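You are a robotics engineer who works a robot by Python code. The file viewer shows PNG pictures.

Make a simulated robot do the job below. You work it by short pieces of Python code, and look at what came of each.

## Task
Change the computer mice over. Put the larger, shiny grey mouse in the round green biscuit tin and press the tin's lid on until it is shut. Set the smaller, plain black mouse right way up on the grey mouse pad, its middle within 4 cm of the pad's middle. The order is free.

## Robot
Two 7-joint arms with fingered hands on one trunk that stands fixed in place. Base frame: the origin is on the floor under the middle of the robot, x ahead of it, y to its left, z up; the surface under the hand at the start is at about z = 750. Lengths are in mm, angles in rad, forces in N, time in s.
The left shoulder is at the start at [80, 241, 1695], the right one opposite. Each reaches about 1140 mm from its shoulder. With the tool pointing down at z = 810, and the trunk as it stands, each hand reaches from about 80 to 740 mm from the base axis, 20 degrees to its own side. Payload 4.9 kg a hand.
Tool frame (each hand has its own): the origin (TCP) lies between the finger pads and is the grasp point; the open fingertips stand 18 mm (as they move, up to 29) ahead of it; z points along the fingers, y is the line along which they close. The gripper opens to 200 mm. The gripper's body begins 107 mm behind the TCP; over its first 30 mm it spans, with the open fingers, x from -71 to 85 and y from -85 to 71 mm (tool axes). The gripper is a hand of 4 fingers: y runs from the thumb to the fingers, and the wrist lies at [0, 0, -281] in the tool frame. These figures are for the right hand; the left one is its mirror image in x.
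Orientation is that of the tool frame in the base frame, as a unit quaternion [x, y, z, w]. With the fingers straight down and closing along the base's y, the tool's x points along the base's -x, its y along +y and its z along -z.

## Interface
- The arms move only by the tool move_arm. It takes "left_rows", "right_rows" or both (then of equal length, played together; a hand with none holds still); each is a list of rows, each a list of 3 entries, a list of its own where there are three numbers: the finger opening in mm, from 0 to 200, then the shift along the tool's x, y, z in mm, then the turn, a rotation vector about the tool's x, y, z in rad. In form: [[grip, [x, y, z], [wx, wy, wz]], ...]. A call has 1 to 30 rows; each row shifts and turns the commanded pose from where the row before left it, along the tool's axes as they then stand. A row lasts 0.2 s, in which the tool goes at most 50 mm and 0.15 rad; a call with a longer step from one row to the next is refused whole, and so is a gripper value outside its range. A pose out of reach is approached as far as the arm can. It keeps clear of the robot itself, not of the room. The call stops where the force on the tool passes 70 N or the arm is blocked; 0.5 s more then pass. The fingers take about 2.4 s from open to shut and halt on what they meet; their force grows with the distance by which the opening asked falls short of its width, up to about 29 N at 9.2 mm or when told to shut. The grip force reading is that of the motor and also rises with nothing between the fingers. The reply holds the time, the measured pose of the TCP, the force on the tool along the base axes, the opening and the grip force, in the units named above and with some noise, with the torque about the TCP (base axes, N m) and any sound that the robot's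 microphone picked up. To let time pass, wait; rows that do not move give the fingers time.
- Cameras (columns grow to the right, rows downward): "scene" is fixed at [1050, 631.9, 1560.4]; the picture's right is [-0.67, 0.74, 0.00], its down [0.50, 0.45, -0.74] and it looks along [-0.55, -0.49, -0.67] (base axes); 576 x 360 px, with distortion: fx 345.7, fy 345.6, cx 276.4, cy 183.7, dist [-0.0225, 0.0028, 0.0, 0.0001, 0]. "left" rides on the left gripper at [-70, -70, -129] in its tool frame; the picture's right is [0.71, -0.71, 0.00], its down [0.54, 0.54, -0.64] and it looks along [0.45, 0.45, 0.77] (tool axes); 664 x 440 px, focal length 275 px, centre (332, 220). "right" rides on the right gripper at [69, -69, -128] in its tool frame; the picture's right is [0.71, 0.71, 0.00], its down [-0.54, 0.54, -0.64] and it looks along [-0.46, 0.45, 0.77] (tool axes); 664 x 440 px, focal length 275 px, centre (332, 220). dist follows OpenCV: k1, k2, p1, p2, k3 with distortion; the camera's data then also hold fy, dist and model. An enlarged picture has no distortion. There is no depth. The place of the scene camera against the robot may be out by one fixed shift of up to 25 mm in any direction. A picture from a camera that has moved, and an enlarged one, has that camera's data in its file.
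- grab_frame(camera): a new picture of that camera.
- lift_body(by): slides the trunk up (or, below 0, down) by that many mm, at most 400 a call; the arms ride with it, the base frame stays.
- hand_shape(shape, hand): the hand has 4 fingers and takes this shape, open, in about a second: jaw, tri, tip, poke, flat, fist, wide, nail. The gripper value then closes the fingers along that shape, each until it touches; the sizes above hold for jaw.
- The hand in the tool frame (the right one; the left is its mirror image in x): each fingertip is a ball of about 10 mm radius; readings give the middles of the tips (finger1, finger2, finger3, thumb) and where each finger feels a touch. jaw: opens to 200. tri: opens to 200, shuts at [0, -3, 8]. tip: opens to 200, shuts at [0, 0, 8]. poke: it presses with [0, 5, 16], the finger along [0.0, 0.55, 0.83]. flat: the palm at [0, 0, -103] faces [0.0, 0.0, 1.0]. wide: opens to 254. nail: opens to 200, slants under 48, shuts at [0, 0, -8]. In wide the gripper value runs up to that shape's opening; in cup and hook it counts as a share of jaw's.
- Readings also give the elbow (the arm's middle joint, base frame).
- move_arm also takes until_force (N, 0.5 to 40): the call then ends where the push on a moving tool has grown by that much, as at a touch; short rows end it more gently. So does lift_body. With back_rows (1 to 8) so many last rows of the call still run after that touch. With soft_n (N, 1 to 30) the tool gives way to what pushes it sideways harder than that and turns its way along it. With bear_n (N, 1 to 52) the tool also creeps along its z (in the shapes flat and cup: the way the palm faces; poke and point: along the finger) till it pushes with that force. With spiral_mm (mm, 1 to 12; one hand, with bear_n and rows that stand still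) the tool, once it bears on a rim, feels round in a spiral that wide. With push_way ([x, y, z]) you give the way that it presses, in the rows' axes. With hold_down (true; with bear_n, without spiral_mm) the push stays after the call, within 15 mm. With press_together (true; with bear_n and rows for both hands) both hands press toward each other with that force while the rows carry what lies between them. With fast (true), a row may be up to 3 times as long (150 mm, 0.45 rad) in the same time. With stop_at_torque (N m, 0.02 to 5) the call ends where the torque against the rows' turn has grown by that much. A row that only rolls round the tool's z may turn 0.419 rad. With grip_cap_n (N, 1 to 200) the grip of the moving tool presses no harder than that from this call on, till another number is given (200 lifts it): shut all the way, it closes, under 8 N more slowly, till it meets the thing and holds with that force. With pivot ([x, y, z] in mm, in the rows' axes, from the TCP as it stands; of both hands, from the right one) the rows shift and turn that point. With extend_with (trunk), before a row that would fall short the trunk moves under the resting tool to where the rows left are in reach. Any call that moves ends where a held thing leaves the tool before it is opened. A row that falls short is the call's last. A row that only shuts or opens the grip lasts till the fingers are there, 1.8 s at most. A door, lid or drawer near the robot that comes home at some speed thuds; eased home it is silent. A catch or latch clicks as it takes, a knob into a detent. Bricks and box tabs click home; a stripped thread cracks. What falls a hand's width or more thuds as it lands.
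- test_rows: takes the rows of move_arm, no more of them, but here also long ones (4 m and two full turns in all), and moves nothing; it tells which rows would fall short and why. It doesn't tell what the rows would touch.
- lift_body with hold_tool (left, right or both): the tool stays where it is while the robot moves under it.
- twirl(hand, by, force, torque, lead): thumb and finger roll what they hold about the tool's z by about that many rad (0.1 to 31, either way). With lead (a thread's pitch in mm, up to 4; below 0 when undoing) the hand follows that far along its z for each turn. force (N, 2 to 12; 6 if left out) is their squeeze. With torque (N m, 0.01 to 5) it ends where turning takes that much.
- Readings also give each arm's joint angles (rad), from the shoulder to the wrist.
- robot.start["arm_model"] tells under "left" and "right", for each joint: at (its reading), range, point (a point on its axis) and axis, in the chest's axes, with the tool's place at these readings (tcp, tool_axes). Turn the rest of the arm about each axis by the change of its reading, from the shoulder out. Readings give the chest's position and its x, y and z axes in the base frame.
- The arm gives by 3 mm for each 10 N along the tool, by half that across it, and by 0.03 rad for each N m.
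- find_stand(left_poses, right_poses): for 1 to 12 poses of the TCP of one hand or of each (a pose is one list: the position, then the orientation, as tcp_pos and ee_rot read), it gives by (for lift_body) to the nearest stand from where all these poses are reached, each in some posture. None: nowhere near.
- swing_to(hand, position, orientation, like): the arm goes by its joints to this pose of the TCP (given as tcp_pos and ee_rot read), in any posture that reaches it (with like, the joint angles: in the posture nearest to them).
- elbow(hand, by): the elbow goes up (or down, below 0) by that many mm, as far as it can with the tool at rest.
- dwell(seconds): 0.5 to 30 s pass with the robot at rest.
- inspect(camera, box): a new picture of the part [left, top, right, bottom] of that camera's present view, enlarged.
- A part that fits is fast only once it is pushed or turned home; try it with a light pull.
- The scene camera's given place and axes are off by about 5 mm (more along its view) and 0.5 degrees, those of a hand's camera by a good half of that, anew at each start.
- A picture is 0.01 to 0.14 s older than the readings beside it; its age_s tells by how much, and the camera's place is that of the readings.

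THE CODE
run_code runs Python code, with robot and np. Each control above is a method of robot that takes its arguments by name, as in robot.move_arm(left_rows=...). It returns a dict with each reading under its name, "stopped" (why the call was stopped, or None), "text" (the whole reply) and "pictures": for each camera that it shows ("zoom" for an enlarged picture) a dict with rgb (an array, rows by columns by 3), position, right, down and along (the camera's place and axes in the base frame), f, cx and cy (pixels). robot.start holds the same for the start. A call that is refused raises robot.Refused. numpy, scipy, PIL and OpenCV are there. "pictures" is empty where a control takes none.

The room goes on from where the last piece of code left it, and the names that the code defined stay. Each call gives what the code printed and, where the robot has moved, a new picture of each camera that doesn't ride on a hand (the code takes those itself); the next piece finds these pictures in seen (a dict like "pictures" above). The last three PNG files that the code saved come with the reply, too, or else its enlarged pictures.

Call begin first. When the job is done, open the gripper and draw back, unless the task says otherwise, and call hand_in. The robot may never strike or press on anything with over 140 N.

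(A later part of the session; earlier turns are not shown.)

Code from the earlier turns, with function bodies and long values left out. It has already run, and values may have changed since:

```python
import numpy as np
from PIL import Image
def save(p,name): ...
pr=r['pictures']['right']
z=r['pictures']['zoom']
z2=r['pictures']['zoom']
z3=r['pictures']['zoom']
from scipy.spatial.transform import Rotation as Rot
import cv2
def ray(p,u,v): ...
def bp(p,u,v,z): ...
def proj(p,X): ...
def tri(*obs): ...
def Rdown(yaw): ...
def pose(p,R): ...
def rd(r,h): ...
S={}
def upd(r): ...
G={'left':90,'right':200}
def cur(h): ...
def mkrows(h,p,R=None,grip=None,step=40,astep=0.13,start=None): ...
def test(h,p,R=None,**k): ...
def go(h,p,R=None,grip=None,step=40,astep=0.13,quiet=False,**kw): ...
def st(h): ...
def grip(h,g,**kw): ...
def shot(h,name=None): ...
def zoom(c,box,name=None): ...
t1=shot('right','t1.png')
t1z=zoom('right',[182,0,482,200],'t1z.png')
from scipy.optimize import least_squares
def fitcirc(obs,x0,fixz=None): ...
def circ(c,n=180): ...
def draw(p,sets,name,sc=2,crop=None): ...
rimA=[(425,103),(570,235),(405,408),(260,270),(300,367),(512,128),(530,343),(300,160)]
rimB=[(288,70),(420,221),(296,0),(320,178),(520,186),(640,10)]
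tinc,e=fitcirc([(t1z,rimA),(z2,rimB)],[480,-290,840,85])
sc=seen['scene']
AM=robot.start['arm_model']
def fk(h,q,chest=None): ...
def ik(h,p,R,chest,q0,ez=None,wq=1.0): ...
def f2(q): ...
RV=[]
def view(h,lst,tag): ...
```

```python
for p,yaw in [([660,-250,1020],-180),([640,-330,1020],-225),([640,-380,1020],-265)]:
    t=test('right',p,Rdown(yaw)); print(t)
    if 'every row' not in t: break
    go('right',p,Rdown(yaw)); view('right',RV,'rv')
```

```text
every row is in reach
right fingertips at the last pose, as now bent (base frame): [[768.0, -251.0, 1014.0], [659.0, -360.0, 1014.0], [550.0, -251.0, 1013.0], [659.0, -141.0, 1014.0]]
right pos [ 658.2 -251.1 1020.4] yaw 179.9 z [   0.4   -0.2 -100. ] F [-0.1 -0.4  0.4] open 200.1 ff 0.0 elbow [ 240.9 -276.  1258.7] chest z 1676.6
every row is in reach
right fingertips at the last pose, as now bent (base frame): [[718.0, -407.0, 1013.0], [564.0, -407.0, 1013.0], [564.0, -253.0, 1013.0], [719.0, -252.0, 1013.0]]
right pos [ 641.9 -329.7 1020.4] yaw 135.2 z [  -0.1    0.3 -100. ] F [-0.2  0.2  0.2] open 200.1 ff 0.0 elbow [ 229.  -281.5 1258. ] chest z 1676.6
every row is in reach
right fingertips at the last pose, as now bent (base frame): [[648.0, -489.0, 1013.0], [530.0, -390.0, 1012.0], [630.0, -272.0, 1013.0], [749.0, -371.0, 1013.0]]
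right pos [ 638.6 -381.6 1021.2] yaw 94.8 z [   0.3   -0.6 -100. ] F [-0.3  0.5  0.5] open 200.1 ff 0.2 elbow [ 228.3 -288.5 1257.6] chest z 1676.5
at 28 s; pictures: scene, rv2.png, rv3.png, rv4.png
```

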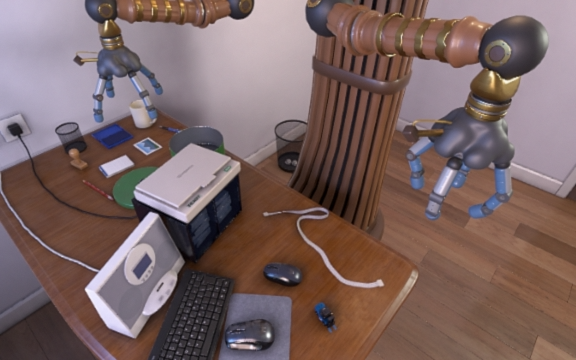

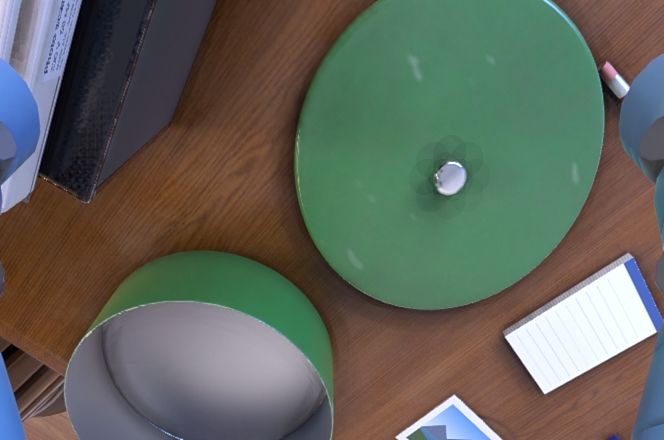

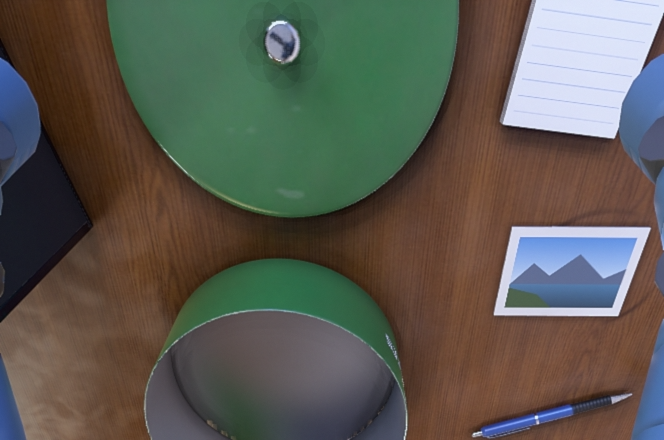

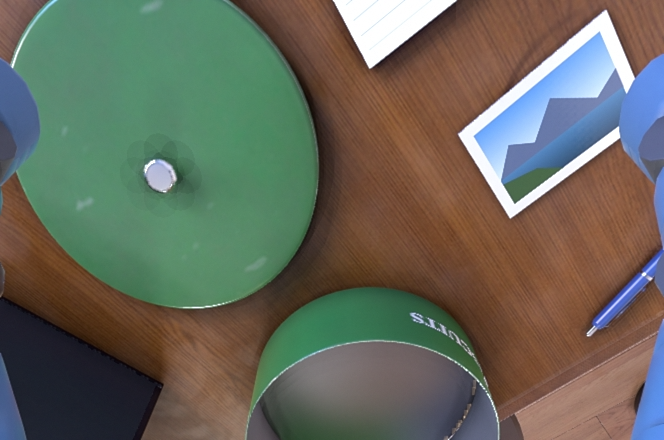

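```python
def corr(p,x):
    B=np.c_[p['right'],p['down'],p['along']]
    q=dict(p); B2=B@Rot.from_rotvec(x[3:6]).as_matrix()
    q['position']=np.array(p['position'])+B@x[:3]; q['right'],q['down'],q['along']=B2.T
    return q
def bundle(views,tracks,pv=(0.5,0.0015)):
    names=list(tracks); vn=list(views)
    X0=np.array([tri(*[(views[k],*uv) for k,uv in tracks[n].items()])[0] for n in names])
    def un(x): return x[:6],x[6:6+6*len(vn)].reshape(-1,6),x[6+6*len(vn):].reshape(-1,3)
    def res(x):
        m,d,X=un(x); out=[]
        V={k:corr(views[k],m+d[i]) for i,k in enumerate(vn)}
        for n,P in zip(names,X):
            for k,uv in tracks[n].items(): out+=list((proj(V[k],P)-uv)/0.7)
        out+=list(m[:3]/3)+list(m[3:]/0.006)+list((d[:,:3]/pv[0]).ravel())+list((d[:,3:]/pv[1]).ravel())
        return np.array(out)
    s=least_squares(res,np.r_[np.zeros(6+6*len(vn)),X0.ravel()],x_scale='jac')
    m,d,X=un(s.x); nobs=2*sum(len(t) for t in tracks.values())
    print('mount',m[:3],np.degrees(m[3:]).round(2).tolist(),'rms px',0.7*np.sqrt(np.mean(s.fun[:nobs]**2)))
    for n,P,P0 in zip(names,X,X0): print(n,P,P0)
    return m,{k:corr(views[k],m+d[i]) for i,k in enumerate(vn)},dict(zip(names,X)),d
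views={'z2':z2,'t1z':t1z,**{f'r{i}':v for i,v in enumerate(RV)}}
tracks={'A':{'t1z':(114,186),'r0':(195,133),'r1':(213,377),'r2':(454,395),'r3':(512,226),'r4':(458,134)},
'B':{'t1z':(171,105),'r0':(265,41),'r1':(145,325),'r3':(494,315),'r4':(510,218)},
'N':{'z2':(76,88),'t1z':(91,273),'r0':(164,234),'r1':(286,405),'r2':(504,335),'r3':(503,124),'r4':(370,68)},
'K':{'z2':(172,271),'t1z':(194,429),'r0':(266,397),'r1':(439,360),'r2':(451,178),'r3':(283,42),'r4':(160,176)},
'X':{'z2':(377,286),'r0':(473,402),'r1':(510,87),'r2':(171,123),'r3':(92,225),'r4':(163,384)}}
mR,VR,PR,d=bundle(views,tracks); print(d[:,:3],np.degrees(d[:,3:]).round(2).tolist())
obs=[(VR['t1z'],rimA),(VR['z2'],rimB),(VR['r0'],[(367,240),(500,374),(600,348),(400,333),(450,76),(560,23)]),(VR['r1'],[(225,303),(386,110),(100,267),(330,260)]),(VR['r2'],[(180,301),(65,395),(300,350)]),(VR['r3'],[(270,310),(145,415),(380,358)]),(VR['r4'],[(375,341),(270,385),(460,367)])]
tinc,e=fitcirc(obs,tinc); print(tinc,e)
```

```text
mount [ 1.6 -3.7 -3.1] [-0.02, -0.23, -0.1] rms px 0.5938749728208707
A [ 605.6 -461.9  740.4] [ 605.  -458.1  750.9]
B [ 535.1 -461.6  741. ] [ 536.1 -457.8  750.8]
N [ 672.5 -439.6  744. ] [ 670.6 -436.1  754.2]
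K [ 716.4 -302.1  770.5] [ 713.3 -302.2  780.6]
X [ 605.4 -155.   742.2] [ 605.6 -159.4  754.5]
[[ 0.1 -0.2  0.1]
 [-0.3  0.4 -0. ]
 [-0.  -0.3  0.3]
 [ 0.1  0.1 -0.3]
 [-0.4  0.1 -0.4]
 [ 0.4 -0.1 -0. ]
 [ 0.2 -0.1  0.2]] [[0.05, -0.02, 0.03], [-0.1, -0.06, -0.08], [0.04, -0.02, 0.05], [-0.02, 0.01, 0.03], [0.02, -0.02, -0.14], [0.02, 0.09, 0.05], [-0.01, 0.0, 0.06]]
[ 482.5 -290.1  826.3   97.9] [-0.5  0.7 -0.4 -0.7 -0.6  0.3 -2.   0.3 -0.6 -0.6  0.2  0.7  0.1  0.5
 -0.3 -0.9 -0.4  0.4 -1.  -0.5 -0.8  1.   3.7  0.2  0.6  0.   0.8  0.9
  0.7 -0.9  0.2  0.1 -1.3]
at 28 s; pictures: none, as the robot has not moved
```

```python
G['left']=200
t=test('left',[620,360,1000],Rdown(-90)); print(t)
go('left',[620,360,1000],Rdown(-90),grip=200)
go('right',[660,-380,1000],Rdown(-200+0))
for i in range(3):
    for h in ('left','right'):
        if S[h+'_joint angles'][5]<-1.7:
            r=upd(robot.elbow(hand=h,by=50)); print(h,'elbow',r['stopped'],S[h+'_elbow'])
    r=upd(robot.lift_body(by=-100,hold_tool='both'))
    print(r['stopped'],S['chest position'],f2(S['left_joint angles']),f2(S['right_joint angles']),S['left_elbow'],S['right_elbow'])
st('left');st('right')
LV=[]; view('left',LV,'lv'); _=shot('left','l1.png')
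```

```text
every row is in reach
left fingertips at the last pose, as now bent (base frame): [[620.0, 305.0, 993.0], [675.0, 360.0, 993.0], [620.0, 415.0, 993.0], [566.0, 360.0, 993.0]]
left pos [ 620.   359.9 1000.4] yaw -90.2 z [  -0.1   -0.4 -100. ] F [-0.5 -0.5 -0.1] open 199.6 ff 0.0 elbow [ 264.5  138.1 1281.3] chest z 1677.7
right pos [ 658.7 -378.2 1001.2] yaw 159.7 z [  -0.3    0.9 -100. ] F [-0.5 -0.4 -0.3] open 200.1 ff 0.0 elbow [ 247.7 -304.1 1265.2] chest z 1677.7
right elbow None [246.9, -451.9, 1317.6]
None [6.4, -1.7, 1577.1] [-0.68 0.52 1.24 1.73 -0.51 -1.87 -0.68] [1.07 0.67 -1.28 1.60 0.66 -1.77 2.22] [288.6, 122.6, 1198.3] [253.5, -474.4, 1234.3]
left elbow None [329.0, 65.9, 1242.1]
right elbow None [264.4, -522.0, 1276.0]
None [6.0, -1.7, 1477.8] [-0.71 0.81 1.38 1.86 -0.84 -1.91 -0.94] [1.10 0.92 -1.39 1.74 0.94 -1.80 2.42] [352.0, 56.8, 1173.2] [280.1, -543.5, 1210.5]
left elbow None [375.4, 25.4, 1213.0]
right elbow None [290.0, -575.0, 1256.6]
None [6.1, -2.5, 1377.7] [-0.69 1.03 1.36 1.94 -1.10 -1.93 -1.11] [1.09 1.15 -1.41 1.81 1.19 -1.81 2.56] [406.5, 27.9, 1158.5] [303.7, -585.9, 1201.2]
left pos [ 620.7  358.3 1001.6] yaw -90.0 z [   0.4   -0.1 -100. ] F [ 1.   1.3 -0.8] open 199.7 ff 0.0 elbow [ 406.5   27.9 1158.5] chest z 1377.7
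right pos [ 659.4 -377.4 1001.2] yaw 159.7 z [  -0.3    0.7 -100. ] F [-0.1  0.2 -0.1] open 200.1 ff 0.0 elbow [ 303.7 -585.9 1201.2] chest z 1377.7
at 47 s; pictures: scene, lv0.png, l1.png
```

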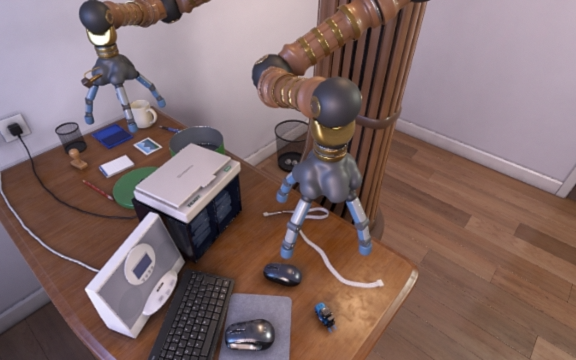

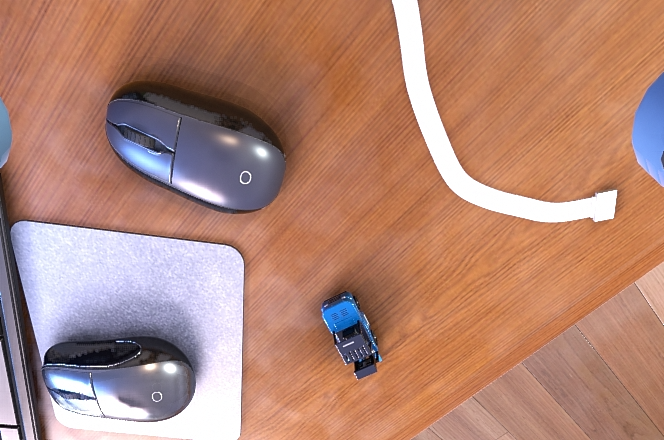

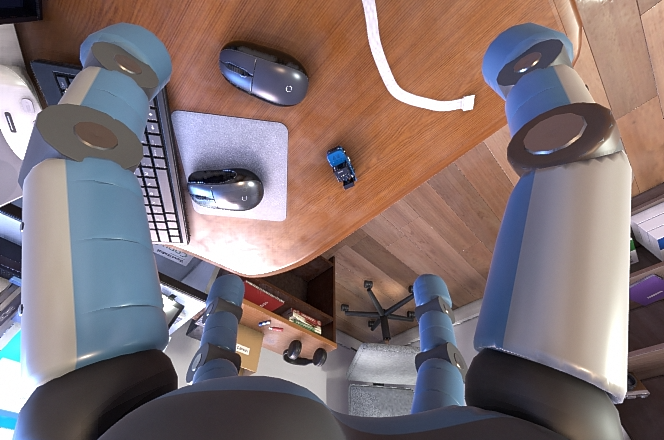

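```python
for p,yaw in [([700,420,980],-165),([760,330,980],-60),([800,330,980],10)]:
    t=test('left',p,Rdown(yaw)); print(t)
    if 'every row' not in t: break
    go('left',p,Rdown(yaw)); view('left',LV,'lv')
```

```text
every row is in reach
left fingertips at the last pose, as now bent (base frame): [[594.0, 393.0, 971.0], [728.0, 315.0, 972.0], [805.0, 450.0, 971.0], [672.0, 527.0, 972.0]]
left pos [700.8 422.9 979.3] yaw -164.9 z [  -0.1    0.4 -100. ] F [ 0.   0.7 -0.1] open 199.7 ff 0.1 elbow [ 460.6   86.3 1194.4] chest z 1378.5
every row is in reach
left fingertips at the last pose, as now bent (base frame): [[813.0, 234.0, 973.0], [854.0, 384.0, 973.0], [705.0, 423.0, 972.0], [665.0, 274.0, 974.0]]
left pos [759.2 329.9 982. ] yaw -59.8 z [  -0.1   -0.6 -100. ] F [-0.4 -0.5 -0.5] open 199.7 ff 0.1 elbow [ 464.1   36.8 1267.7] chest z 1378.4
every row is in reach
left fingertips at the last pose, as now bent (base frame): [[907.0, 348.0, 970.0], [781.0, 437.0, 972.0], [693.0, 310.0, 971.0], [819.0, 222.0, 971.0]]
left pos [799.4 329.4 978.7] yaw 10.0 z [  -0.4    0.4 -100. ] F [-0.3  0.1 -0.2] open 199.7 ff 0.0 elbow [ 482.6   61.4 1293.7] chest z 1378.2
at 58 s; pictures: scene, lv1.png, lv2.png, lv3.png
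```

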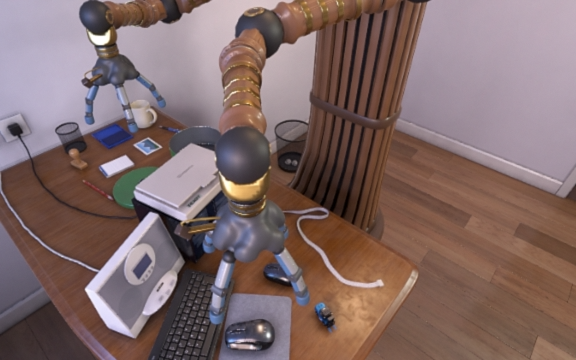

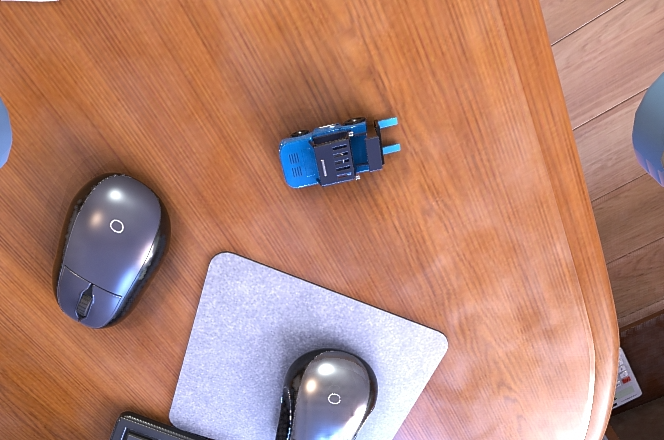

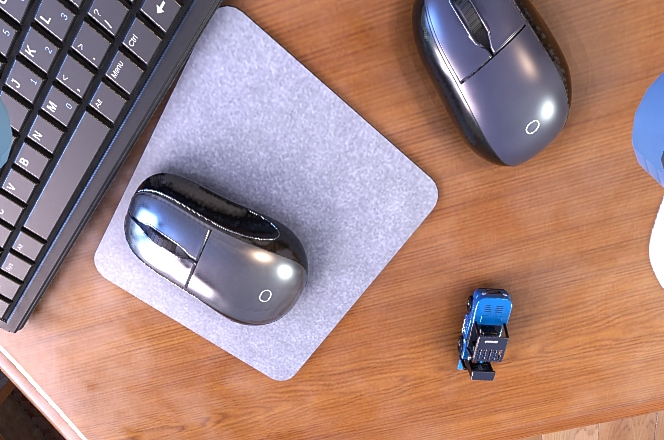

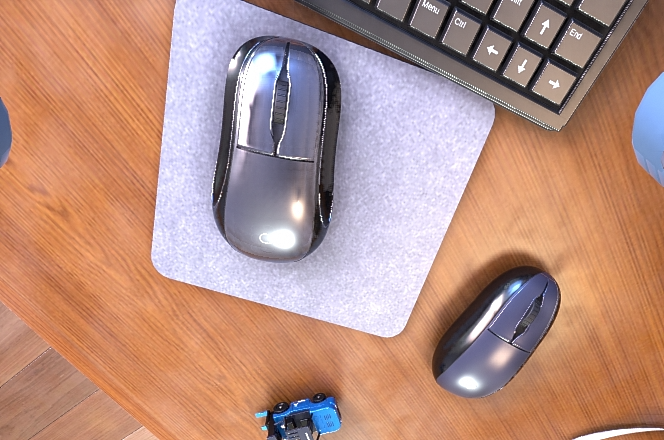

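```python
viewsL={f'l{i}':v for i,v in enumerate(LV)}
tracksL={'glogo':{'l0':(157,397),'l1':(334,399),'l2':(265,296),'l3':(268,238)},
'blogo':{'l0':(245,177),'l1':(117,227),'l2':(533,127),'l3':(463,381)},
'bT':{'l0':(174,151),'l1':(93,285),'l2':(493,54),'l3':(511,343)},
'gT':{'l0':(90,372),'l2':(196,262),'l3':(276,156)},
'p1':{'l0':(240,250),'l1':(216,254),'l2':(438,194),'l3':(397,335)},
'p2':{'l1':(446,338),'l2':(283,380),'l3':(156,270)}}
mL,VL,PL,d=bundle(viewsL,tracksL)
def ortho(p,x0,x1,y0,y1,z,s=2,grid=20):
    # image: up=+x, left=+y
    xs=np.arange(x1,x0,-1/s); ys=np.arange(y1,y0,-1/s)
    X,Y=np.meshgrid(xs,ys,indexing='ij'); D=np.stack([X,Y,np.full_like(X,z)],-1)-p['position']
    w=D@p['along']; u=p['cx']+p['f']*(D@p['right'])/w; v=p['cy']+p['f']*(D@p['down'])/w
    im=cv2.remap(p['rgb'],u.astype('f4'),v.astype('f4'),cv2.INTER_CUBIC)
    if grid:
        for x in range(int(np.ceil(x0/grid))*grid,int(x1),grid):
            for y in range(int(np.ceil(y0/grid))*grid,int(y1),grid):
                cv2.circle(im,(int(round((y1-y)*s)),int(round((x1-x)*s))),1,(0,255,0),-1)
            cv2.putText(im,str(x),(0,int((x1-x)*s)+3),0,0.35,(255,255,0),1)
        for y in range(int(np.ceil(y0/grid))*grid,int(y1),grid*(1 if s*grid>=40 else 2)): cv2.putText(im,str(y),(int((y1-y)*s)-10,10),0,0.35,(255,255,0),1)
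    return im
ims=[ortho(VL[k],600,940,200,500,756) for k in VL]
Image.fromarray(np.vstack([np.hstack(ims[:2]),np.hstack(ims[2:])])).save('o.png')
```

```text
mount [ 3.7 -5.7 -4.8] [-1.44, -0.24, 0.14] rms px 2.8399712077191293
glogo [808.7 364.7 805.6] [809.7 364.6 800.4]
blogo [648.6 318.1 796. ] [650.  316.9 790.2]
bT [665.3 281.2 800.3] [666.4 279.9 795.2]
gT [837.7 331.8 800.7] [839.7 331.2 792.3]
p1 [695.5 345.8 771. ] [696.3 344.4 764.2]
p2 [826.  446.7 770.4] [827.3 446.7 764.4]
at 58 s; pictures: o.png
```

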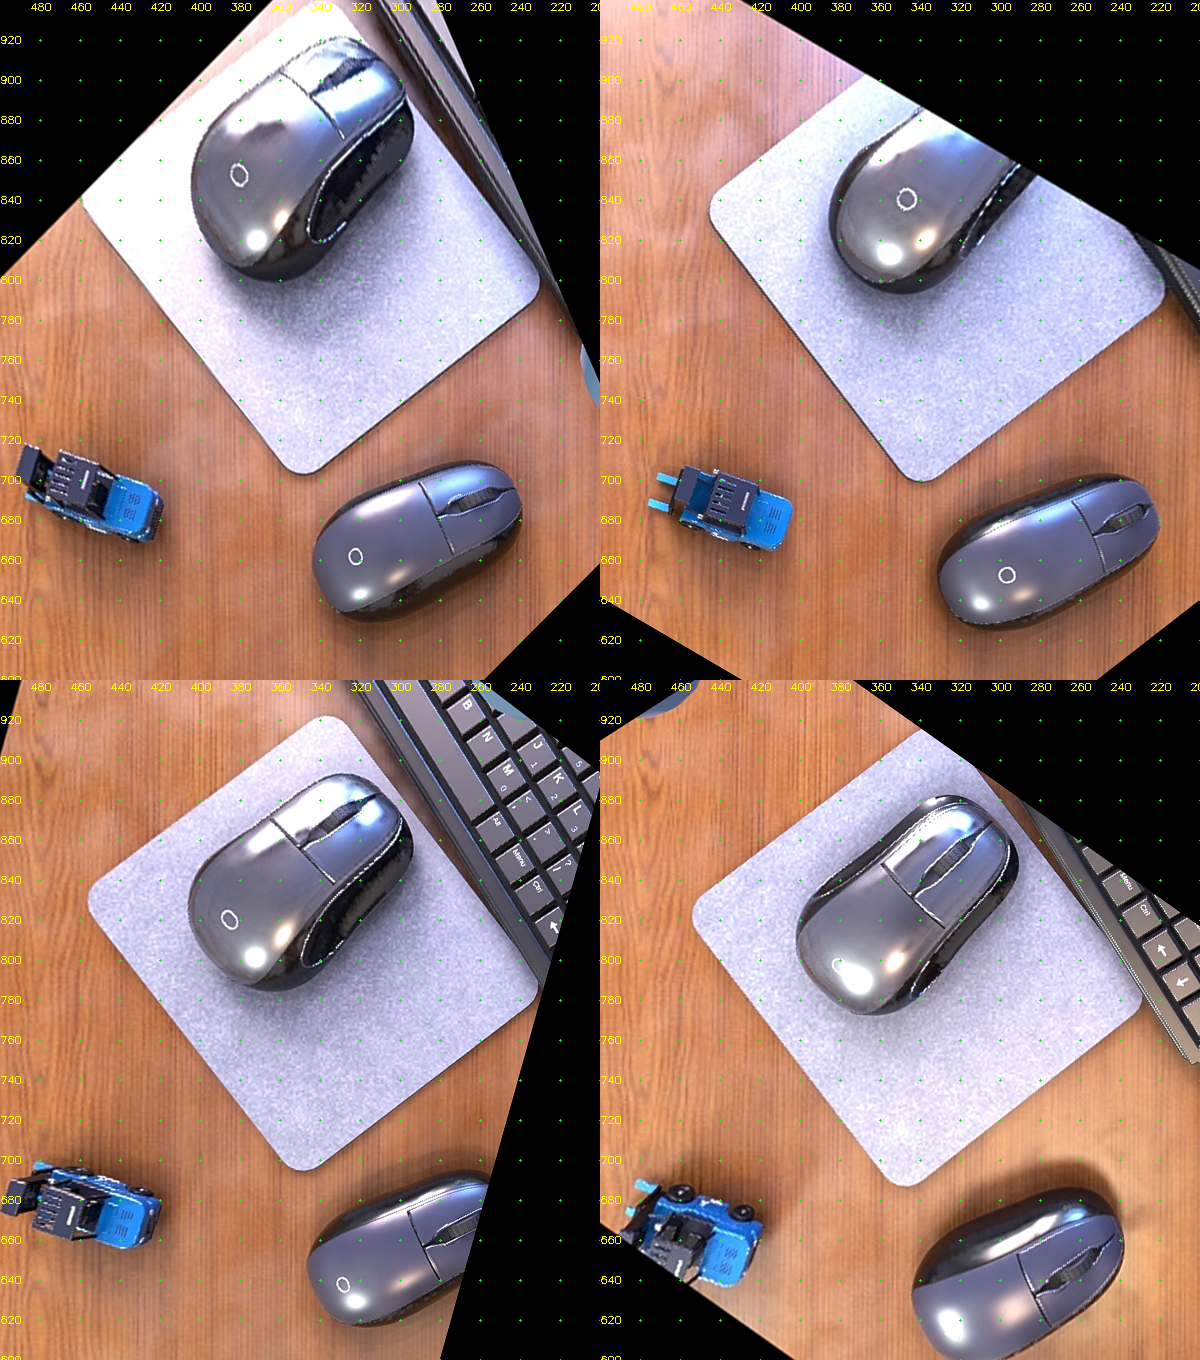

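```python
for n,t in tracksL.items():
    print(n,{k:(proj(VL[k],PL[n])-uv).round(1).tolist() for k,uv in t.items()})
print(d[:,:3],np.degrees(d[:,3:]).round(2).tolist())
for v in LV: print(v['position'],v['f'],v['cx'],v['cy'],v['R'].inv().apply(v['position']-v['tcp']),(v['R'].inv().apply(v['along'])*1000),v['rgb'].shape)
for v in RV: print(v['position'],v['f'],v['cx'],v['cy'],v['R'].inv().apply(v['position']-v['tcp']),(v['R'].inv().apply(v['along'])*1000))
```

```text
glogo {'l0': [-2.3, -5.8], 'l1': [-0.5, 0.2], 'l2': [-1.4, 2.1], 'l3': [-2.6, 2.1]}
blogo {'l0': [-0.0, -1.4], 'l1': [1.5, -0.7], 'l2': [-1.9, 1.7], 'l3': [4.0, 1.4]}
bT {'l0': [-1.8, -1.2], 'l1': [-1.7, -0.2], 'l2': [0.5, 1.4], 'l3': [-2.3, -0.8]}
gT {'l0': [6.4, 11.7], 'l2': [1.1, -6.2], 'l3': [3.3, -2.3]}
p1 {'l0': [-2.4, -1.6], 'l1': [0.5, 0.0], 'l2': [1.3, 0.2], 'l3': [-2.2, 0.6]}
p2 {'l1': [0.2, 0.8], 'l2': [1.4, -0.5], 'l3': [-0.5, -0.4]}
[[-0.6  0.5 -0.6]
 [ 0.1 -0.2 -0.2]
 [ 0.6 -0.6  1.2]
 [ 0.1  0.1 -0.6]] [[-0.11, 0.08, -0.53], [0.01, -0.03, 0.12], [0.05, -0.01, 0.35], [-0.04, -0.06, 0.07]]
[ 551.1  290.7 1129.3] 549.7 332.0 440.0 [ -67.5  -69.3 -128.3] [453.3 455.4 766.3] (440, 664, 3)
[ 615.4  471.4 1107.9] 549.7 332.0 440.0 [ -69.6  -69.6 -128.7] [454.6 455.  765.7] (440, 664, 3)
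[ 734.3  234.5 1110.2] 549.7 332.0 440.0 [ -71.   -69.5 -127.6] [455.2 455.5 765.1] (440, 664, 3)
[ 880.6  271.8 1107.3] 549.7 332.0 440.0 [ -69.8  -70.3 -128.8] [454.2 453.9 766.5] (440, 664, 3)
[ 488.9 -450.1 1147.4] 549.7 332.0 440.0 [  68.7  -71.9 -128.5] [-456.6  455.1  764.4]
[ 492.  -201.1 1149. ] 549.7 332.0 440.0 [  69.   -69.6 -128.7] [-453.9  458.   764.3]
[ 728.  -182.4 1149. ] 549.7 332.0 440.0 [  70.2  -68.6 -128.5] [-455.7  454.9  765.2]
[ 739.3 -329.6 1148.7] 549.7 332.0 440.0 [  68.9  -68.2 -128.8] [-454.5  452.   767.6]
[ 714.5 -443.9 1151.3] 549.7 332.0 440.0 [  69.4  -70.5 -129.6] [-455.   453.1  766.6]
at 58 s; pictures: none, as the robot has not moved
```

```python
del tracksL['gT']['l0']
mL,VL,PL,d=bundle(viewsL,tracksL)
def automatch(V,z,region,s=2,step=25,half=22,search=16,thr=0.6):
    x0,x1,y0,y1=region
    O={k:ortho(p,x0,x1,y0,y1,z,s,0) for k,p in V.items()}
    Gs={}
    for k,im in O.items():
        g=cv2.cvtColor(im,cv2.COLOR_RGB2GRAY).astype('f4'); Gs[k]=cv2.GaussianBlur(g,(0,0),1.0)-cv2.GaussianBlur(g,(0,0),5)
    M={k:cv2.erode((im.sum(2)>0).astype('u1'),np.ones((9,9),'u1')) for k,im in O.items()}
    H,W=next(iter(Gs.values())).shape; T={}; b=half+search
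    for i in range(b,H-b,int(step*s)):
        for j in range(b,W-b,int(step*s)):
            ks=[k for k in V if M[k][i-b:i+b+1,j-b:j+b+1].all()]
            if len(ks)<2: continue
            best=None
            for k0 in ks:
                tp=Gs[k0][i-half:i+half+1,j-half:j+half+1]; t={k0:(i,j)}
                for k in ks:
                    if k==k0: continue
                    c=cv2.matchTemplate(Gs[k][i-b:i+b+1,j-b:j+b+1],tp,cv2.TM_CCOEFF_NORMED)
                    a,bb=np.unravel_index(c.argmax(),c.shape)
                    if c.max()<thr or min(a,bb)<1 or max(a,bb)>=c.shape[0]-1: continue
                    c2=c.copy(); c2[max(0,a-4):a+5,max(0,bb-4):bb+5]=-1
                    if c2.max()>c.max()-0.12: continue
                    da=0.5*(c[a-1,bb]-c[a+1,bb])/(c[a-1,bb]-2*c[a,bb]+c[a+1,bb]); db=0.5*(c[a,bb-1]-c[a,bb+1])/(c[a,bb-1]-2*c[a,bb]+c[a,bb+1])
                    t[k]=(i+a+da-search,j+bb+db-search)
                if best is None or len(t)>len(best): best=t
            if len(best)>=2: T[f'a{i}_{j}']={k:tuple(proj(V[k],[x1-a/s,y1-bb/s,z])) for k,(a,bb) in best.items()}
    return T
T=automatch(VL,PL['p1'][2],(560,940,200,540)); print(len(T),[len(t) for t in T.values()])
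for n,t in T.items():
    X,e=tri(*[(VL[k],*uv) for k,uv in t.items()]); print(X,e,list(t))
```

```text
mount [ 0.5 -3.4 -2.9] [-0.17, 0.17, 0.47] rms px 1.1694627921071614
glogo [809.6 363.9 794.3] [809.7 364.6 800.4]
blogo [646.1 315.9 785.1] [650.  316.9 790.2]
bT [663.1 278.3 789.2] [666.4 279.9 795.2]
gT [840.5 332.2 796.8] [840.9 333.3 806.4]
p1 [693.9 344.2 758.1] [696.3 344.4 764.2]
p2 [827.6 448.1 757.7] [827.3 446.7 764.4]
97 [2, 2, 3, 2, 2, 2, 3, 3, 3, 2, 2, 3, 2, 2, 2, 2, 3, 3, 3, 2, 2, 3, 2, 2, 3, 3, 2, 2, 4, 4, 2, 3, 3, 4, 4, 3, 3, 4, 4, 4, 2, 3, 4, 4, 4, 4, 4, 4, 4, 3, 2, 4, 3, 2, 4, 4, 2, 4, 4, 4, 3, 2, 3, 2, 4, 4, 4, 3, 3, 2, 4, 4, 2, 2, 2, 2, 2, 4, 4, 2, 2, 2, 2, 2, 2, 3, 3, 4, 2, 2, 2, 2, 2, 2, 3, 3, 4]
[922.3 422.2 755.7] [0.1, 0.1] ['l2', 'l3']
[922.6 397.3 755.2] [0.1, 0.1] ['l2', 'l3']
[896.4 445.5 756.7] [0.8, 0.4, 0.4] ['l1', 'l2', 'l3']
[897.1 422.1 755.8] [0.1, 0.1] ['l2', 'l3']
[897.3 397.2 755.4] [0.1, 0.1] ['l2', 'l3']
[871.5 495.6 756.7] [0.7, 0.7] ['l1', 'l3']
[871.5 470.6 756.6] [0.7, 0.3, 0.5] ['l1', 'l2', 'l3']
[871.5 445.5 756.6] [0.7, 0.3, 0.4] ['l1', 'l2', 'l3']
[871.6 420.3 756.8] [0.6, 0.1, 0.5] ['l1', 'l2', 'l3']
[846.5 520.7 756.6] [0.7, 0.7] ['l1', 'l3']
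[846.6 495.6 756.6] [0.6, 0.6] ['l1', 'l3']
[846.7 470.7 756.3] [0.5, 0.3, 0.4] ['l1', 'l2', 'l3']
[845.9 420.8 758.4] [0.1, 0.1] ['l2', 'l3']
[845.2 371.6 764.5] [3.1, 3.1] ['l2', 'l0']
[821.6 520.7 756.5] [0.6, 0.6] ['l1', 'l3']
[821.6 495.7 756.5] [0.6, 0.6] ['l1', 'l3']
[821.8 470.7 756.2] [0.5, 0.2, 0.4] ['l1', 'l2', 'l3']
[820.4 445.7 758.6] [0.5, 0.0, 0.5] ['l1', 'l2', 'l3']
[820.7 420.8 758.3] [0.3, 0.1, 0.2] ['l1', 'l2', 'l3']
[817.6 370.2 762.1] [0.3, 0.3] ['l0', 'l1']
[820.5 295.9 758.7] [0.1, 0.1] ['l0', 'l2']
[821.1 271.  757.8] [0.1, 0.2, 0.2] ['l0', 'l2', 'l3']
[796.6 520.8 756.4] [0.5, 0.5] ['l1', 'l3']
[796.7 495.7 756.3] [0.5, 0.5] ['l1', 'l3']
[796.7 470.6 756.3] [0.4, 0.0, 0.4] ['l1', 'l2', 'l3']
[794.5 445.1 758.4] [1.6, 0.8, 0.8] ['l1', 'l2', 'l3']
[796.  420.9 758.3] [0.0, 0.0] ['l2', 'l3']
[793.6 365.6 771.8] [0.1, 0.1] ['l2', 'l0']
[795.9 296.  757.9] [0.2, 0.1, 0.1, 0.2] ['l0', 'l1', 'l2', 'l3']
[796.1 271.  757.8] [0.1, 0.1, 0.1, 0.2] ['l0', 'l1', 'l2', 'l3']
[771.5 520.9 756.4] [0.5, 0.5] ['l1', 'l3']
[771.6 495.8 756.4] [0.4, 0.1, 0.4] ['l1', 'l2', 'l3']
[771.7 470.7 756.2] [0.3, 0.0, 0.4] ['l1', 'l2', 'l3']
[771.2 446.5 756.7] [0.5, 0.5, 0.2, 0.4] ['l0', 'l1', 'l2', 'l3']
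[771.4 396.  758.5] [0.3, 0.4, 0.5, 0.1] ['l3', 'l0', 'l1', 'l2']
[770.5 371.  758.1] [0.4, 0.3, 0.2] ['l0', 'l1', 'l2']
[770.6 346.1 758. ] [0.3, 0.3, 0.1] ['l0', 'l1', 'l2']
[770.7 321.  758. ] [0.3, 0.3, 0.1, 0.2] ['l0', 'l1', 'l2', 'l3']
[770.9 296.  757.9] [0.2, 0.3, 0.1, 0.3] ['l0', 'l1', 'l2', 'l3']
[771.  270.9 757.7] [0.2, 0.2, 0.2, 0.3] ['l0', 'l1', 'l2', 'l3']
[746.4 520.9 756.5] [0.4, 0.4] ['l1', 'l3']
[746.5 495.8 756.4] [0.3, 0.1, 0.4] ['l1', 'l2', 'l3']
[745.9 471.5 756.8] [0.6, 0.5, 0.2, 0.5] ['l0', 'l1', 'l2', 'l3']
[746.  446.5 756.8] [0.6, 0.5, 0.3, 0.4] ['l0', 'l1', 'l2', 'l3']
[746.2 421.5 756.5] [0.5, 0.5, 0.2, 0.4] ['l0', 'l1', 'l2', 'l3']
[745.4 371.  758.4] [0.4, 0.4, 0.2, 0.3] ['l0', 'l1', 'l2', 'l3']
[745.5 346.  758.2] [0.4, 0.4, 0.2, 0.3] ['l0', 'l1', 'l2', 'l3']
[745.7 321.  758. ] [0.3, 0.4, 0.2, 0.4] ['l0', 'l1', 'l2', 'l3']
[745.8 296.  757.9] [0.3, 0.4, 0.2, 0.4] ['l0', 'l1', 'l2', 'l3']
[746.1 245.8 756.7] [0.6, 0.7, 0.7] ['l0', 'l1', 'l3']
[745.  220.8 754.9] [0.3, 0.3] ['l3', 'l1']
[720.7 496.4 757.2] [0.7, 0.6, 0.2, 0.5] ['l0', 'l1', 'l2', 'l3']
[721.4 470.7 756.4] [0.3, 0.2, 0.4] ['l1', 'l2', 'l3']
[721.  446.5 757.3] [0.0, 0.0] ['l2', 'l3']
[721.1 421.5 756.5] [0.6, 0.6, 0.2, 0.4] ['l0', 'l1', 'l2', 'l3']
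[721.2 396.5 756.3] [0.5, 0.5, 0.2, 0.4] ['l0', 'l1', 'l2', 'l3']
[721.6 370.6 759.3] [0.1, 0.1] ['l3', 'l2']
[720.5 346.  758.2] [0.4, 0.5, 0.2, 0.4] ['l0', 'l1', 'l2', 'l3']
[720.6 321.  758.2] [0.3, 0.5, 0.5, 0.5] ['l0', 'l1', 'l2', 'l3']
[721.9 270.8 755.5] [0.3, 0.4, 0.3, 0.6] ['l0', 'l1', 'l2', 'l3']
[723.9 244.5 751.4] [0.8, 1.4, 0.8] ['l0', 'l1', 'l3']
[722.1 220.6 755.3] [0.2, 0.2] ['l0', 'l1']
[695.6 521.4 757.3] [0.6, 0.4, 0.3] ['l0', 'l1', 'l2']
[696.5 418.4 763.3] [0.1, 0.1] ['l2', 'l3']
[696.1 396.5 756.4] [0.5, 0.6, 0.3, 0.5] ['l0', 'l1', 'l2', 'l3']
[696.1 371.3 756.8] [0.4, 0.7, 0.3, 0.7] ['l0', 'l1', 'l2', 'l3']
[695.5 346.1 758.1] [0.4, 0.7, 0.3, 0.7] ['l0', 'l1', 'l2', 'l3']
[695.8 294.2 757.9] [1.5, 1.3, 1.9] ['l1', 'l2', 'l3']
[696.9 218.3 755.3] [0.5, 0.5, 0.9] ['l1', 'l0', 'l3']
[670.6 520.4 758.7] [0.3, 0.3] ['l0', 'l2']
[670.5 397.1 756.5] [0.4, 0.5, 0.7, 0.6] ['l2', 'l0', 'l1', 'l3']
[671.1 371.4 756.3] [0.5, 0.7, 0.4, 0.7] ['l0', 'l1', 'l2', 'l3']
[671.2 345.9 757.2] [0.2, 0.2] ['l0', 'l3']
[645.7 520.3 758.8] [0.3, 0.3] ['l0', 'l2']
[645.8 495.6 758.4] [0.3, 0.3] ['l0', 'l2']
[645.9 470.8 758. ] [0.3, 0.3] ['l0', 'l2']
[646.1 421.9 756. ] [0.5, 0.5] ['l0', 'l1']
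[645.9 396.5 756.6] [0.5, 0.7, 0.4, 0.7] ['l0', 'l1', 'l2', 'l3']
[645.9 371.4 756.4] [0.5, 0.8, 0.5, 0.8] ['l0', 'l1', 'l2', 'l3']
[644.5 320.9 761.2] [0.6, 0.6] ['l0', 'l1']
[652.9 294.3 767.6] [1.0, 1.0] ['l3', 'l2']
[620.7 520.2 758.9] [0.3, 0.3] ['l0', 'l2']
[620.8 495.5 758.5] [0.3, 0.3] ['l0', 'l2']
[620.9 470.8 758. ] [0.2, 0.2] ['l0', 'l2']
[621.1 421.1 757.1] [0.2, 0.2] ['l0', 'l2']
[620.9 396.7 755.7] [0.5, 0.4, 0.4] ['l0', 'l1', 'l2']
[621.  371.6 755.3] [0.5, 0.4, 0.4] ['l0', 'l1', 'l2']
[620.8 346.3 756.3] [0.5, 0.9, 0.6, 1.1] ['l0', 'l1', 'l2', 'l3']
[595.8 520.1 759.1] [0.3, 0.3] ['l0', 'l2']
[595.8 495.4 758.7] [0.3, 0.3] ['l0', 'l2']
[595.9 470.8 758.1] [0.3, 0.3] ['l0', 'l2']
[595.9 446.  757.6] [0.2, 0.2] ['l0', 'l2']
[596.  421.  757.5] [0.3, 0.3] ['l0', 'l2']
[596.  396.1 757. ] [0.3, 0.3] ['l0', 'l2']
[595.8 371.7 755.2] [0.5, 0.3, 0.4] ['l0', 'l1', 'l2']
[595.9 346.5 754.9] [0.5, 0.3, 0.4] ['l0', 'l1', 'l2']
[595.7 321.1 756.5] [0.4, 1.2, 0.7, 1.4] ['l0', 'l1', 'l2', 'l3']
at 58 s; pictures: none, as the robot has not moved
```

```python
for p,yaw in [([640,280,990],70)]:
    t=test('left',p,Rdown(yaw)); print(t)
    if 'every row' not in t: break
    go('left',p,Rdown(yaw)); view('left',LV,'lv')
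w=corr(shot('left','l2.png'),mL)
Image.fromarray(ortho(w,340,720,-60,420,754,2,20)).save('o.png')
```

```text
every row is in reach
left fingertips at the last pose, as now bent (base frame): [[678.0, 382.0, 981.0], [537.0, 317.0, 982.0], [603.0, 177.0, 982.0], [743.0, 242.0, 983.0]]
left pos [640.3 279.6 988.7] yaw 70.0 z [   0.8   -0.4 -100. ] F [-0.4 -0.2  1.1] open 199.7 ff 0.0 elbow [ 406.2  -62.4 1306.6] chest z 1377.8
at 60 s; pictures: scene, lv4.png, l2.png, o.png
```

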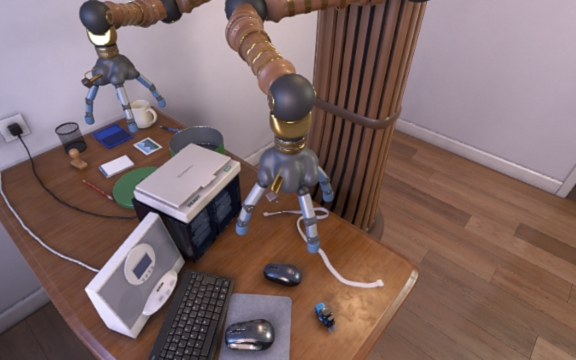

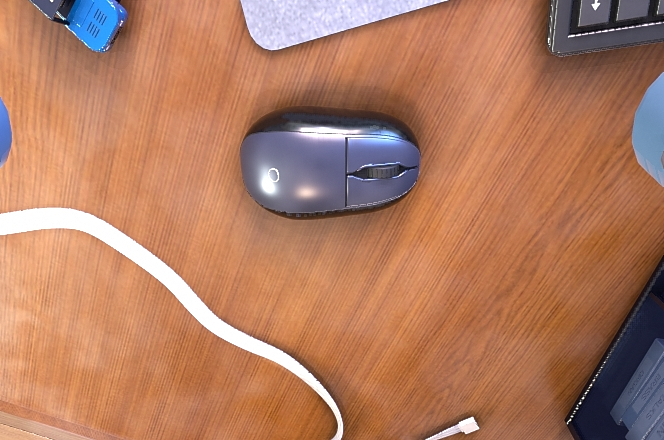

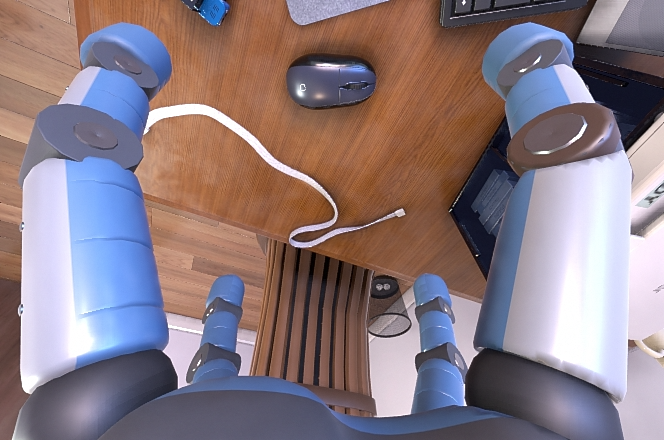

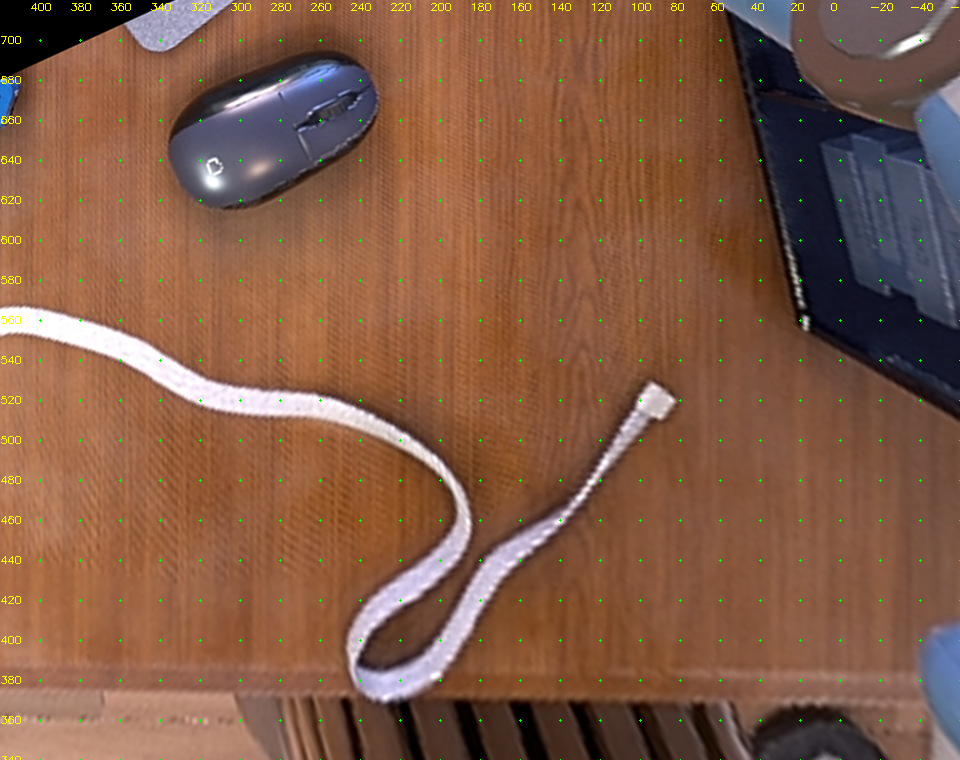

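```python
print(test('left',[590,190,900],Rdown(0)))
go('left',[590,190,900],Rdown(0),grip=50)
grip('left',50)
go('left',[590,185,800])
view('left',LV,'lv')
r=go('left',[590,185,745],step=4,until_force=3); print(r['text'])
r=upd(robot.dwell(seconds=0.6)); print(r['text'])
```

```text
every row is in reach
left fingertips at the last pose, as now bent (base frame): [[699.0, 190.0, 893.0], [589.0, 299.0, 894.0], [481.0, 189.0, 894.0], [591.0, 80.0, 895.0]]
left pos [590.6 190.2 902.5] yaw 0.2 z [  -0.4   -0.2 -100. ] F [ 0.8 -0.1  0.1] open 58.1 ff 7.7 elbow [ 306.6 -109.9 1223.7] chest z 1377.9
left pos [591.2 183.6 800.5] yaw 0.5 z [  -0.2   -0.  -100. ] F [-0.3  0.2 -0.2] open 50.1 ff 0.0 elbow [ 299.2  -94.9 1177.9] chest z 1377.0
STOPPED stopped in row 10 (left hand): the force on the tool changed by as much as was asked; the commanded pose now lies on the row's line, as far along as the tool got
left pos [589.4 185.5 768.2] yaw 0.5 z [  -0.2   -0.  -100. ] F [ 0.1  0.2 -0.3] open 50.1 ff 0.1 elbow [ 295.6  -88.9 1159.6] chest z 1376.9
t: 67.8
left_tcp_pos: [589.4, 185.5, 768.2]
left_ee_rot: [-0.004, 1.0, 0.0, -0.001]
left_contact_force: [0.1, 0.2, -0.3]
left_torque: [0.02, -0.03, 0.02]
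left_opening: 50.1
left_finger_force: 0.1
left_shape: jaw
left_fingertips: [[-34.8, -0.4, 8.2], [0.2, 34.1, 8.0], [35.4, -0.5, 7.9], [-0.3, -34.5, 8.4]]
left_joint angles: [-1.089, 1.101, 1.936, 1.791, -1.018, -1.358, 0.726]
left_elbow: [295.6, -88.9, 1159.6]
right_tcp_pos: [659.3, -378.2, 1000.7]
right_ee_rot: [0.984, -0.176, -0.002, -0.003]
right_contact_force: [-0.4, 0.2, 0.9]
right_torque: [-0.01, 0.01, 0.0]
right_opening: 200.1
right_finger_force: 0.2
right_shape: jaw
right_fingertips: [[108.7, 0.2, 8.2], [0.8, 108.7, 8.4], [-109.5, -0.6, 8.3], [0.1, -109.8, 8.3]]
right_joint angles: [1.091, 1.152, -1.405, 1.81, 1.194, -1.81, 2.56]
right_elbow: [306.8, -586.6, 1200.5]
left joints allow a turn about the tool's z of: [4.538, -2.443]
trunk travel left (down, up): [-394.0, 446.0]
chest position: [4.8, -3.4, 1376.9]
chest axes: [[1.0, 0.0001, -0.0044], [0.0, 1.0, 0.0024], [0.0044, -0.0024, 1.0]]
stopped in row 10 (left hand): the force on the tool changed by as much as was asked; the commanded pose now lies on the row's line, as far along as the tool got
t: 68.4
left_tcp_pos: [589.3, 185.4, 768.4]
left_ee_rot: [-0.004, 1.0, 0.0, -0.001]
left_contact_force: [0.4, 0.1, 0.1]
left_mean force: [-0.07, -0.34, 0.11]
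left_torque: [0.0, 0.01, 0.04]
left_opening: 50.1
left_finger_force: 0.1
left_shape: jaw
left_fingertips: [[-34.8, -0.4, 8.2], [0.2, 34.1, 8.0], [35.4, -0.5, 7.9], [-0.3, -34.5, 8.4]]
left_joint angles: [-1.089, 1.101, 1.936, 1.791, -1.019, -1.358, 0.726]
left_elbow: [295.6, -88.9, 1159.6]
right_tcp_pos: [659.1, -378.4, 1000.8]
right_ee_rot: [0.984, -0.176, -0.002, -0.003]
right_contact_force: [0.2, 0.1, 0.1]
right_mean force: [0.14, 0.08, -0.03]
right_torque: [0.02, 0.05, 0.0]
right_opening: 200.1
right_finger_force: 0.1
right_shape: jaw
right_fingertips: [[108.7, 0.2, 8.2], [0.8, 108.7, 8.4], [-109.5, -0.6, 8.3], [0.1, -109.8, 8.3]]
right_joint angles: [1.091, 1.152, -1.405, 1.81, 1.192, -1.81, 2.56]
right_elbow: [306.8, -586.6, 1200.5]
trunk travel left (down, up): [-394.0, 446.0]
chest position: [4.6, -3.4, 1377.0]
chest axes: [[1.0, 0.0, -0.0043], [0.0, 1.0, 0.0024], [0.0043, -0.0024, 1.0]]
at 68 s; pictures: scene, lv5.png
```

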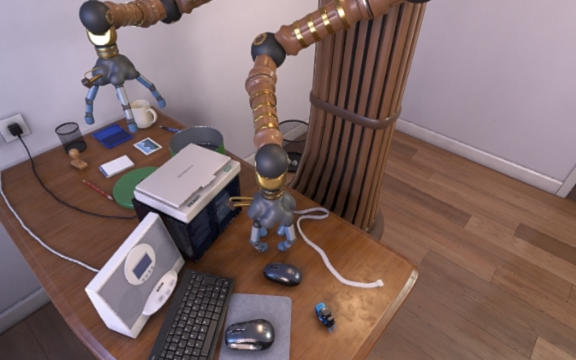

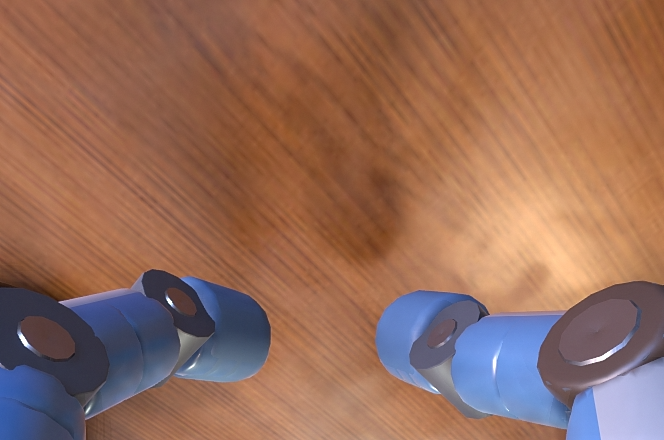

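```python
for i in range(3):
    r=upd(robot.move_arm(left_rows=[[50,[0,0,1.0],[0,0,0]]]+[[50,[0,0,0],[0,0,0]]]*3)); print(r['left_tcp_pos'],r.get('left_mean force'),[k for k in r if 'touch' in k], r['left_fingertips'])
    if r['left_mean force'][2]>4: break
print(r['text'][:900])
go('left',[590,185,900])
```

```text
[589.2, 185.7, 768.1] [-0.5, 0.2, 1.08] ['left_touch'] [[-34.8, -0.4, 8.2], [0.2, 34.1, 8.0], [35.4, -0.5, 7.9], [-0.3, -34.5, 8.4]]
[589.3, 185.8, 768.0] [0.25, -0.14, 3.8] ['left_touch'] [[-34.8, -0.4, 8.2], [0.5, 34.5, 7.9], [35.4, -0.5, 7.9], [-0.3, -34.5, 8.4]]
[589.3, 185.5, 767.8] [1.64, 0.5, 8.5] ['left_touch'] [[-34.8, -0.4, 8.2], [-1.0, 34.5, 7.8], [34.1, 0.5, 8.1], [-0.3, -34.9, 7.7]]
t: 71.6
left_tcp_pos: [589.3, 185.5, 767.8]
left_ee_rot: [-0.003, 1.0, 0.0, 0.0]
left_contact_force: [0.8, 0.5, 8.4]
left_mean force: [1.64, 0.5, 8.5]
left_torque: [-0.04, -0.08, -0.01]
left_opening: 51.5
left_finger_force: 0.0
left_shape: jaw
left_fingertips: [[-34.8, -0.4, 8.2], [-1.0, 34.5, 7.8], [34.1, 0.5, 8.1], [-0.3, -34.9, 7.7]]
left_touch: [[-33.2, -0.9, 18.8], [0.7, 31.9, 18.6], [33.5, -0.6, 19.2], [1.1, -36.1, 19.1]]
left_joint angles: [-1.091, 1.1, 1.937, 1.791, -1.014, -1.354, 0.726]
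left_elbow: [293.7, -91.3, 1158.6]
right_tcp_pos: [658.9, -378.4, 1000.8]
right_ee_rot: [0.984, -0.176, -0.002, -0.003]
right_contact_force: [-0.1, 0.2, -0.2]
right_mean force: [-0.13, 0.07, -0.09]
right_torque: [0.03, 0.0, 0.01]
right_opening: 200.1
right_finger_force: 0.1
right_shape: jaw
right_fingertips: [[108.7, 0.2, 8.2], [0.8, 108.7, 8.4], [-109.5, -0.6, 8.3], [0.1, -109.8, 8.3]]
right_jo
left pos [588.8 184.5 900.3] yaw 0.2 z [   0.    0. -100.] F [-0.2  0.3 -0.1] open 51.3 ff 0.0 elbow [ 303.5 -117.6 1216.9] chest z 1376.1
at 73 s; pictures: scene
```

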